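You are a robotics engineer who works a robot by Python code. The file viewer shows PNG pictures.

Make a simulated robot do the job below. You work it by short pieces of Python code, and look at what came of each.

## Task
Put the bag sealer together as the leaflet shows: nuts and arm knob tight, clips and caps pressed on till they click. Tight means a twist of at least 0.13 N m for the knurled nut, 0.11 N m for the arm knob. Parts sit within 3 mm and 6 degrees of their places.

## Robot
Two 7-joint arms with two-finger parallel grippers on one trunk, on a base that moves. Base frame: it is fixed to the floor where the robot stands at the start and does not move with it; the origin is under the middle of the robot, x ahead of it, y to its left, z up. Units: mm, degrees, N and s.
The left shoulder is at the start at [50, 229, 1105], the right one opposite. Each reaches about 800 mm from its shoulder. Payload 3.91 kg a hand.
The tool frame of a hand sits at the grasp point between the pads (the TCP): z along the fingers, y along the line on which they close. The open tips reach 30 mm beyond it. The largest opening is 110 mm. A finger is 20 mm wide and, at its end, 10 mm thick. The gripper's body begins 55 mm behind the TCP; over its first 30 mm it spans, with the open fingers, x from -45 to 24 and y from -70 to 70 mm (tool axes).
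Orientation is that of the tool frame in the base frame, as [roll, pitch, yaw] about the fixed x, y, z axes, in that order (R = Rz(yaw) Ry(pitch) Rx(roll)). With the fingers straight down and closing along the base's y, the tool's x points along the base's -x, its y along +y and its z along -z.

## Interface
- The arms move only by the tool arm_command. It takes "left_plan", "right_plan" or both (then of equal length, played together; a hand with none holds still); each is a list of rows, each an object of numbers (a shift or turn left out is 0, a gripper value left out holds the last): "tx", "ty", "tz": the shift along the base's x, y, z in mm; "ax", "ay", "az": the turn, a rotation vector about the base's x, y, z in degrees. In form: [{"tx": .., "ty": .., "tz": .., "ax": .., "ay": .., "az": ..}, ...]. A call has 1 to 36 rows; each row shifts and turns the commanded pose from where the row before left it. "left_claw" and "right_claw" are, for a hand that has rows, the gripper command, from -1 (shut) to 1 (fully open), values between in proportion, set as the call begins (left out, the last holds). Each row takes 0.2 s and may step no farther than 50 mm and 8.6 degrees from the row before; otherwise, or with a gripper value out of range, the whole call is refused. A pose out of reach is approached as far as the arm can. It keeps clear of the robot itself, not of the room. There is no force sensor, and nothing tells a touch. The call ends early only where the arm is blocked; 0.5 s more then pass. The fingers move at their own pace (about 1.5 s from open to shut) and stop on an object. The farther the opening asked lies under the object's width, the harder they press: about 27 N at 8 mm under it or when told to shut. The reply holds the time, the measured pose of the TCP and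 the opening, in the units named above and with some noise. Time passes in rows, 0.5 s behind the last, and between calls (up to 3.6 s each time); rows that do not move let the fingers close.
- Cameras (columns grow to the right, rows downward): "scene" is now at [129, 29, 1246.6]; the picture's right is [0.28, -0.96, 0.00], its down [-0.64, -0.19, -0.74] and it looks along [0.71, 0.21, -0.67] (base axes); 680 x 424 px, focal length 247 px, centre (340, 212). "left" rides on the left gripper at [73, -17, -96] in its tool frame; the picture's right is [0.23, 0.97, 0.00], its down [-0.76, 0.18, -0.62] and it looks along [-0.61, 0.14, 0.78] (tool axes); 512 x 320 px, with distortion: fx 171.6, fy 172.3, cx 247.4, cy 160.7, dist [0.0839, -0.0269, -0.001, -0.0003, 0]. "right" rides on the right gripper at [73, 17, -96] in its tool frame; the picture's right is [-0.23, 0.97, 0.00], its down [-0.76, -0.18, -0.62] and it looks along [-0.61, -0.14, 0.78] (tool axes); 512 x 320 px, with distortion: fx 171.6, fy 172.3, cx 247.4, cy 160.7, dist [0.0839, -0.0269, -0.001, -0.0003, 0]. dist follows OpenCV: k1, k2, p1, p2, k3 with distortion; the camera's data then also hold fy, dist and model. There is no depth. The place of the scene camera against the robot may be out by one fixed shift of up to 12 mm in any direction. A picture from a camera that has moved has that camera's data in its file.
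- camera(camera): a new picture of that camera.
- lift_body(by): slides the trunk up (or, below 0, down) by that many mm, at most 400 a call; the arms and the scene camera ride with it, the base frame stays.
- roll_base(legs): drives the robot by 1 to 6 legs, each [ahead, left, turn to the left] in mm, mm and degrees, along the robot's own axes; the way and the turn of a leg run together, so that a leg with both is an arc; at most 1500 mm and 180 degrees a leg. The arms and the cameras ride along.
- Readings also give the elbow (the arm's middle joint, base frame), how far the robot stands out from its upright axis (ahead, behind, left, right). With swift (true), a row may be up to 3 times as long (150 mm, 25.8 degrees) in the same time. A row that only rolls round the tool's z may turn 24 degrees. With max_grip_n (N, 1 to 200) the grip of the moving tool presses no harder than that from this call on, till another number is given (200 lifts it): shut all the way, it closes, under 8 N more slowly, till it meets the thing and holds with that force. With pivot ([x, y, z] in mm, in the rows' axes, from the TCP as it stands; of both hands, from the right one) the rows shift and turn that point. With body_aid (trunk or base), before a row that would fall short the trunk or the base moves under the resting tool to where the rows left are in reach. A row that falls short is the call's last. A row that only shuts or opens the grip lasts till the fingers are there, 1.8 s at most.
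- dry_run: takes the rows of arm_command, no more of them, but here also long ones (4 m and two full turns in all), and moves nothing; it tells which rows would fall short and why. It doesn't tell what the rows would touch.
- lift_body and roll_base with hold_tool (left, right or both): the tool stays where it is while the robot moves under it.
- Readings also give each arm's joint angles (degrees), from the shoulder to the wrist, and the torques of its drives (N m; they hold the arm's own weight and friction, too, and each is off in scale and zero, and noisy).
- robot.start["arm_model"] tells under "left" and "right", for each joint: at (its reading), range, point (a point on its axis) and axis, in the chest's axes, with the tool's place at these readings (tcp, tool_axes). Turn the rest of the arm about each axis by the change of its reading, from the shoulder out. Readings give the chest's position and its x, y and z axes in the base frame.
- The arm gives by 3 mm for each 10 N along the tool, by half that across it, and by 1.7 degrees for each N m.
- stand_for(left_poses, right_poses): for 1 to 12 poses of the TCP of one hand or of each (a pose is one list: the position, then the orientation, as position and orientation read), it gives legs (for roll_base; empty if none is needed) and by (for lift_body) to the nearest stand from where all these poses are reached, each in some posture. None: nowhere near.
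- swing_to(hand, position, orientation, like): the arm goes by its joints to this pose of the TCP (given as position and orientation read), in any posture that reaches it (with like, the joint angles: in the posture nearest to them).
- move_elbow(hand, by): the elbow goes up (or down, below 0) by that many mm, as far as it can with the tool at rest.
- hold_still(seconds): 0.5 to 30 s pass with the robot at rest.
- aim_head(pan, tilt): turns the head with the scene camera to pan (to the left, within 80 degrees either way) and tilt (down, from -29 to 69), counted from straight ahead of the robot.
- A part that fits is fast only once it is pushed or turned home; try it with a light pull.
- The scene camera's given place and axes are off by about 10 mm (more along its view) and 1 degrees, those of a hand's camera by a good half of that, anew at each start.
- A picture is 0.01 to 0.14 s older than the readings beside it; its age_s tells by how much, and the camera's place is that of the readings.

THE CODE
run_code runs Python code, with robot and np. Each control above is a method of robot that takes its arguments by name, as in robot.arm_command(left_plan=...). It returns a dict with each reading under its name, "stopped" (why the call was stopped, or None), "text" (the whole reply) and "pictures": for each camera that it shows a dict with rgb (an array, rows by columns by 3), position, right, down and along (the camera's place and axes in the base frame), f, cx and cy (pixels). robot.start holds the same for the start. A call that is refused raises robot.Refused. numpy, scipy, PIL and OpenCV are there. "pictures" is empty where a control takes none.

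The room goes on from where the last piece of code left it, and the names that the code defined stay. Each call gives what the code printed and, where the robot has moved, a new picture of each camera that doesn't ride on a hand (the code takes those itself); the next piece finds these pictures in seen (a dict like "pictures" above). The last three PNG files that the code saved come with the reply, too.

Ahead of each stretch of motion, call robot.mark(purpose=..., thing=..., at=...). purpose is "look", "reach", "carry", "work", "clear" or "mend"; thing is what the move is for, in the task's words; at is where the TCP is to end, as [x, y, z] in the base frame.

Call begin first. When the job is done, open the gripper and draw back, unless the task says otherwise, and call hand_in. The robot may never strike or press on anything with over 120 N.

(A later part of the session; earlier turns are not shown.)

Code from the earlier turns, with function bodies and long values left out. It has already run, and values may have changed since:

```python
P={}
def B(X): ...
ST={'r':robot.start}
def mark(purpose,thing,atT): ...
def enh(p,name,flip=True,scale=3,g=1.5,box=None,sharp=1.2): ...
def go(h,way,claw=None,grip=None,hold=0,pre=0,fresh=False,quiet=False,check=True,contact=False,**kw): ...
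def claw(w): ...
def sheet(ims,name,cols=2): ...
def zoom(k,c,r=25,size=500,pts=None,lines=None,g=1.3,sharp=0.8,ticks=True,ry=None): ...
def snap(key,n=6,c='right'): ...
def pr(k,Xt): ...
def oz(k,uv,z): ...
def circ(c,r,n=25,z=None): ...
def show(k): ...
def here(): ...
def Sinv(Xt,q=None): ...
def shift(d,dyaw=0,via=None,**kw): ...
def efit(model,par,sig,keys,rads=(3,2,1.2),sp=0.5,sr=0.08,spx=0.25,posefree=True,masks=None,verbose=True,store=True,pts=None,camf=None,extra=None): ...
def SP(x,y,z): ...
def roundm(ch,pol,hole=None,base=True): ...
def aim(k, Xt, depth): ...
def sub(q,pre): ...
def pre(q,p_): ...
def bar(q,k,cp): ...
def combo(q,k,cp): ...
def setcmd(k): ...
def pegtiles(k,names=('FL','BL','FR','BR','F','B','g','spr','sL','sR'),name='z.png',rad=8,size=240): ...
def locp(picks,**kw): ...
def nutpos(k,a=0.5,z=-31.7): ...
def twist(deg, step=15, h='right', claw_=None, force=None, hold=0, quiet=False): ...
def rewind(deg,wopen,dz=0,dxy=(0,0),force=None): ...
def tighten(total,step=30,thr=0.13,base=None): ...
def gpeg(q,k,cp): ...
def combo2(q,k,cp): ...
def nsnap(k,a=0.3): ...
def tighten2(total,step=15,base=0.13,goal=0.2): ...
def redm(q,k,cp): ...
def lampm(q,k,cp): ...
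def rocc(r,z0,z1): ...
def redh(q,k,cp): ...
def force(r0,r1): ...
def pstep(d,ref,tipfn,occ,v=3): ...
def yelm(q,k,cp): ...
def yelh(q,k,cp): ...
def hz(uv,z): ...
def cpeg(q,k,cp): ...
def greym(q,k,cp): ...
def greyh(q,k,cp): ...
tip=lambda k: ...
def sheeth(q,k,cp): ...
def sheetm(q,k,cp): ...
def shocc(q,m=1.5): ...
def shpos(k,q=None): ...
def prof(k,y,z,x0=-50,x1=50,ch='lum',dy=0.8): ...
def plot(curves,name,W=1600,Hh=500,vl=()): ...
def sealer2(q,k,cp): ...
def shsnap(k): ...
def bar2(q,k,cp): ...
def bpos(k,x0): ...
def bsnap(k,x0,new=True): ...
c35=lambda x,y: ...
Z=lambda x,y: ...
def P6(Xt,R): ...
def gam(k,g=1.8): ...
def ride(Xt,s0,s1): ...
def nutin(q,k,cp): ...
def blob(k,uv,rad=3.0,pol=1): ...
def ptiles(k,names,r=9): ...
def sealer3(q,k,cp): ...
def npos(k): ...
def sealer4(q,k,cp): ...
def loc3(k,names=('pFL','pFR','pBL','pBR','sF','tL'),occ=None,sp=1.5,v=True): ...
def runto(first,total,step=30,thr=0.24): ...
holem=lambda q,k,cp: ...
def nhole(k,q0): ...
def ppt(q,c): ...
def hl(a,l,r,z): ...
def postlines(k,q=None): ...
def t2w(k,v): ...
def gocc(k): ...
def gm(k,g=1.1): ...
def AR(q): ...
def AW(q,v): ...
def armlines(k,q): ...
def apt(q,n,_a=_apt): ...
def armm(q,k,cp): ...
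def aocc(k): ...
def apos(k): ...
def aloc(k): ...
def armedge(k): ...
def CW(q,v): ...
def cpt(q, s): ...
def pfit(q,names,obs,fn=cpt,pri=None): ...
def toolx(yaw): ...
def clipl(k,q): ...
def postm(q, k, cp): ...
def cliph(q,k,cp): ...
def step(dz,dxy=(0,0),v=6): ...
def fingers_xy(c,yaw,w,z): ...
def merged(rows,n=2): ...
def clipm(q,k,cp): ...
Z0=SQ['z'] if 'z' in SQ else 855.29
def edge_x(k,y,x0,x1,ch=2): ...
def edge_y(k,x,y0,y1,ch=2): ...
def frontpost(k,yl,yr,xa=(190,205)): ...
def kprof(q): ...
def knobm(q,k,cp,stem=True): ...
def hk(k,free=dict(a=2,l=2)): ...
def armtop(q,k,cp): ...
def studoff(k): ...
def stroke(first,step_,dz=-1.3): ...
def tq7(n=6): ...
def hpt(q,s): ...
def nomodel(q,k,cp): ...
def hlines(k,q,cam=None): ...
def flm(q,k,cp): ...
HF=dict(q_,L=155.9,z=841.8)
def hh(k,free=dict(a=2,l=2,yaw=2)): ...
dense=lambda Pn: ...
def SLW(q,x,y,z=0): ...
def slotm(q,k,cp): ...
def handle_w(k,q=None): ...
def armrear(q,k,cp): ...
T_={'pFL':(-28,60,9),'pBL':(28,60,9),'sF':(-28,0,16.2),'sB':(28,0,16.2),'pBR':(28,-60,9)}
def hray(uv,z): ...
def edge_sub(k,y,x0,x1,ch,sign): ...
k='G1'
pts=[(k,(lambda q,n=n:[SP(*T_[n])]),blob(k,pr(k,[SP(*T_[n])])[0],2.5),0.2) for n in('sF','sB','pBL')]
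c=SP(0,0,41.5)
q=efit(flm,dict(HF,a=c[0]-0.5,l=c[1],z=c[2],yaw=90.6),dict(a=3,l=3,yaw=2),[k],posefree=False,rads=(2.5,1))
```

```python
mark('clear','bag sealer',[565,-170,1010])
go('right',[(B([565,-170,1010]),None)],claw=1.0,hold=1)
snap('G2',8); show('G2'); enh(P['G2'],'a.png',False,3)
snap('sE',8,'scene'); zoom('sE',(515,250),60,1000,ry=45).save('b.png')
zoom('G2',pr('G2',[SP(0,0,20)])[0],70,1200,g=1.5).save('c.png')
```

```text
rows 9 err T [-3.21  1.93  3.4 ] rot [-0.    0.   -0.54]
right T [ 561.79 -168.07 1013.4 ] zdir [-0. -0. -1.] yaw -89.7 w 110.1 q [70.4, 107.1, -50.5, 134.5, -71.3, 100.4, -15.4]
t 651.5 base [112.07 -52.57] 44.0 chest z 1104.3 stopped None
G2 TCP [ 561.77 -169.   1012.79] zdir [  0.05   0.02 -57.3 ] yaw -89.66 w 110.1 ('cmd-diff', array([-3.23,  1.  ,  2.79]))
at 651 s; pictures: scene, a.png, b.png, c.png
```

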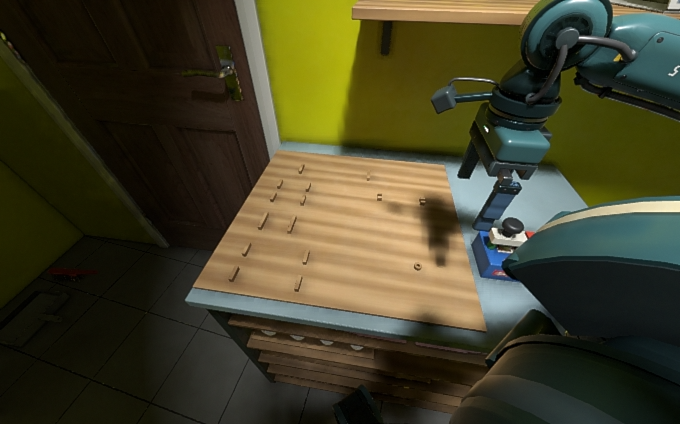

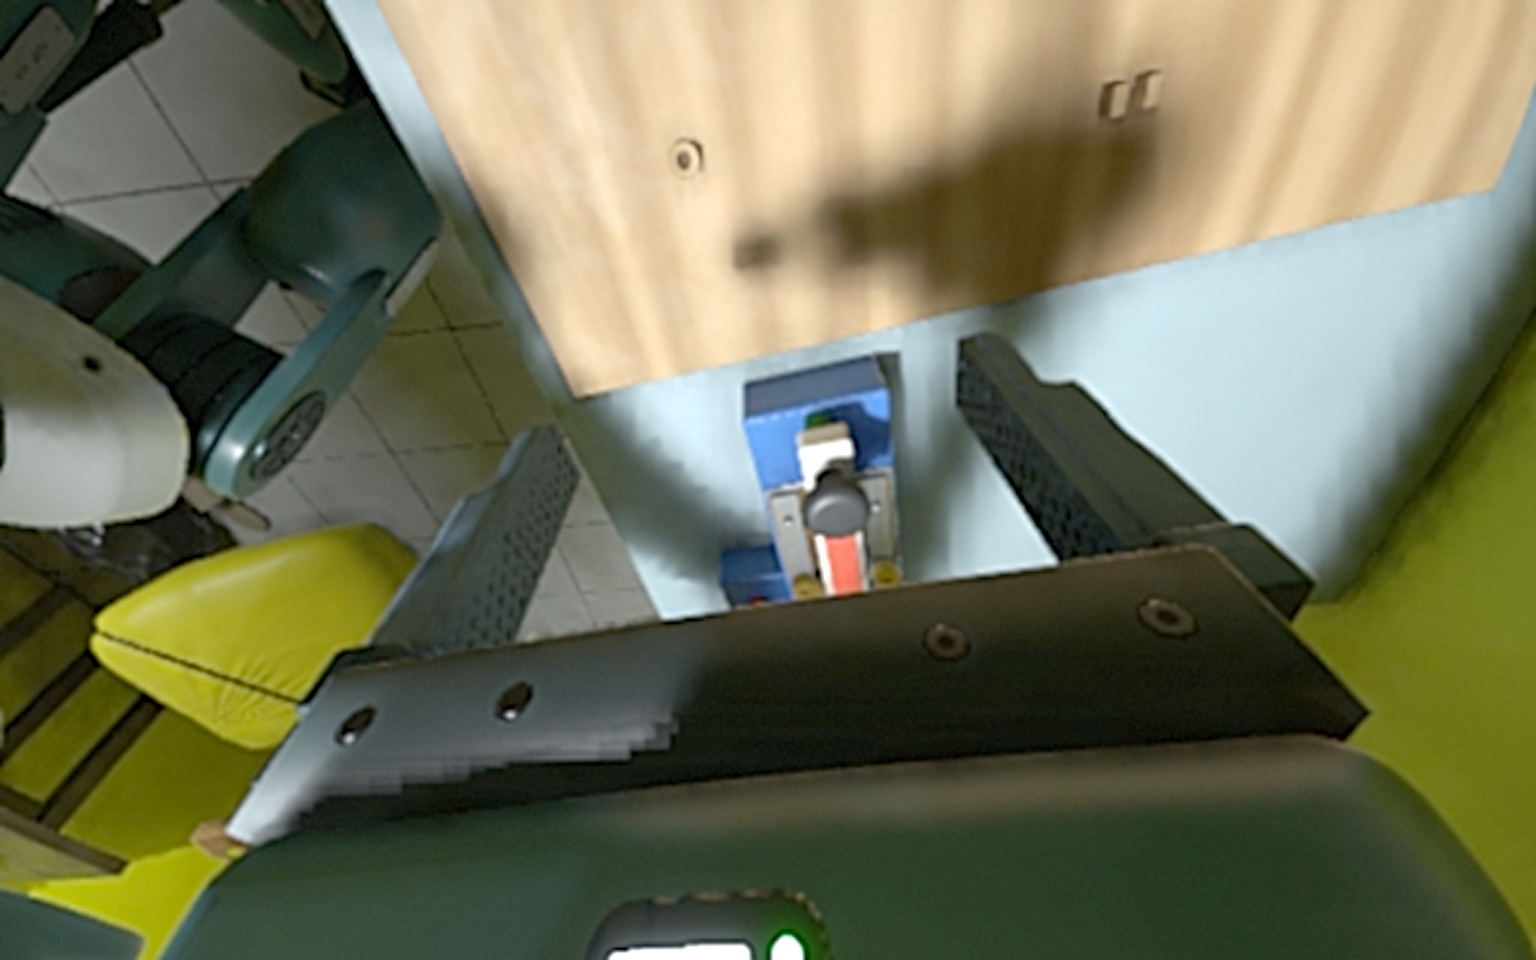

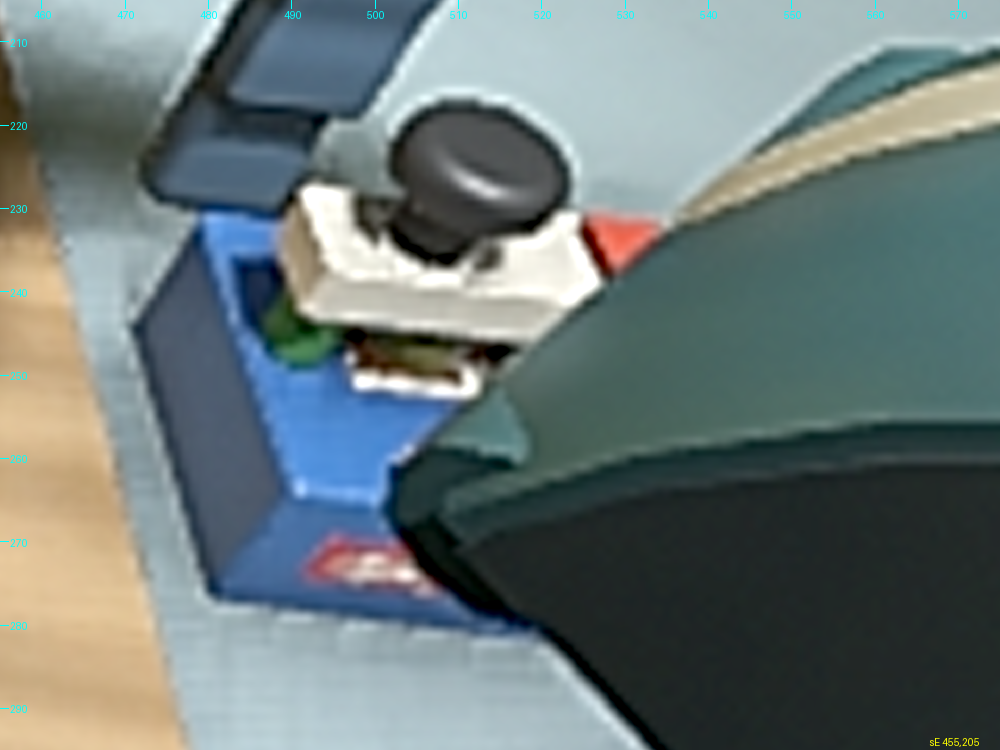

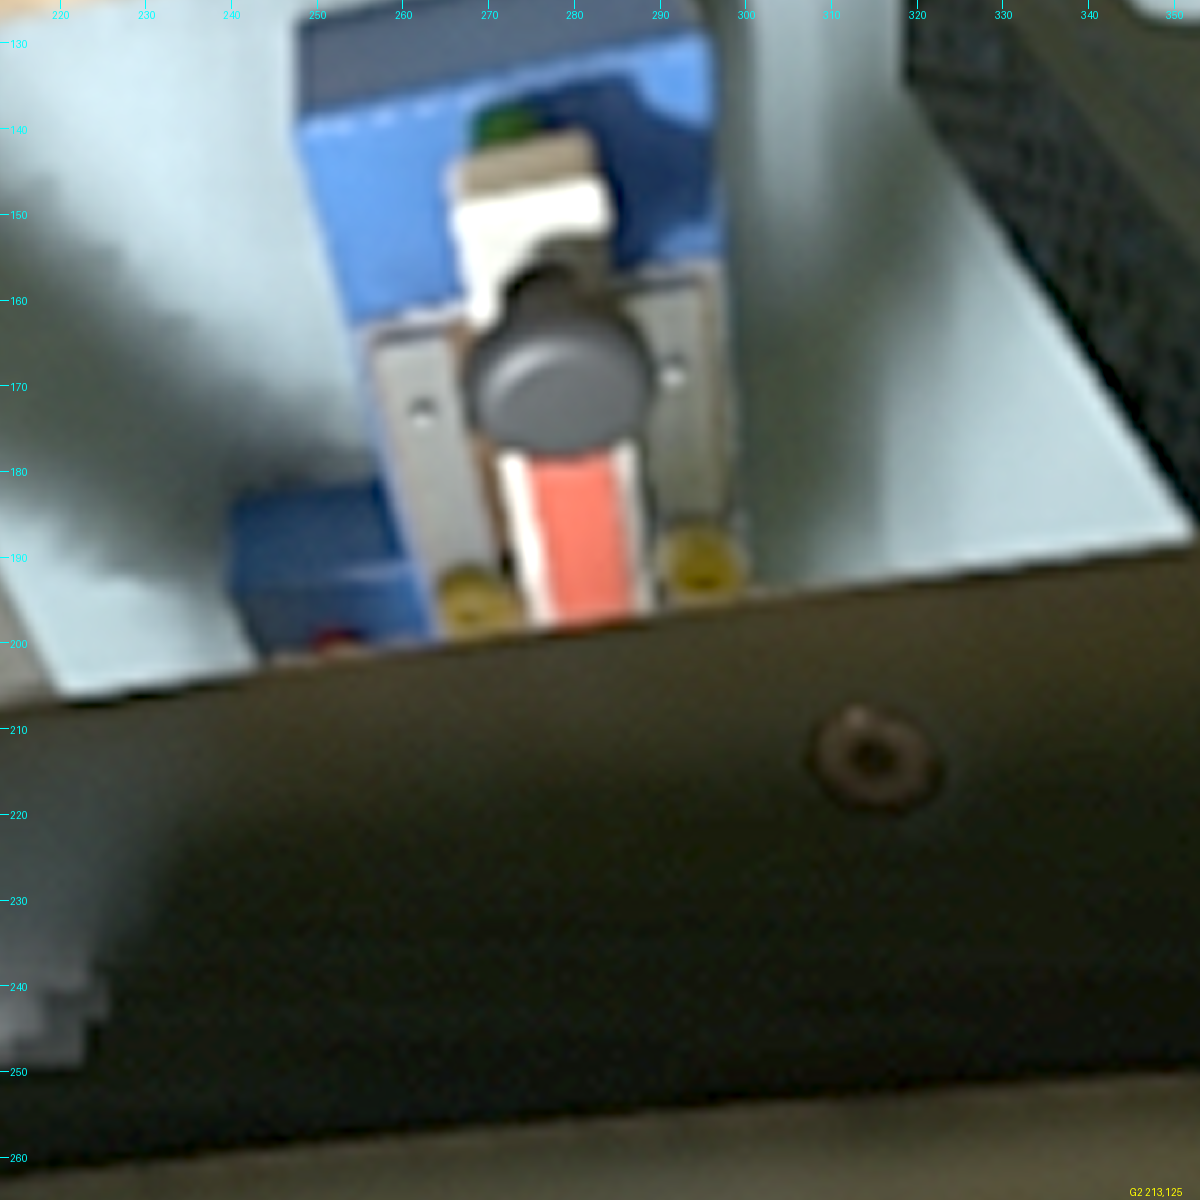

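Request:
hand_in()

```text
Handed in.
```

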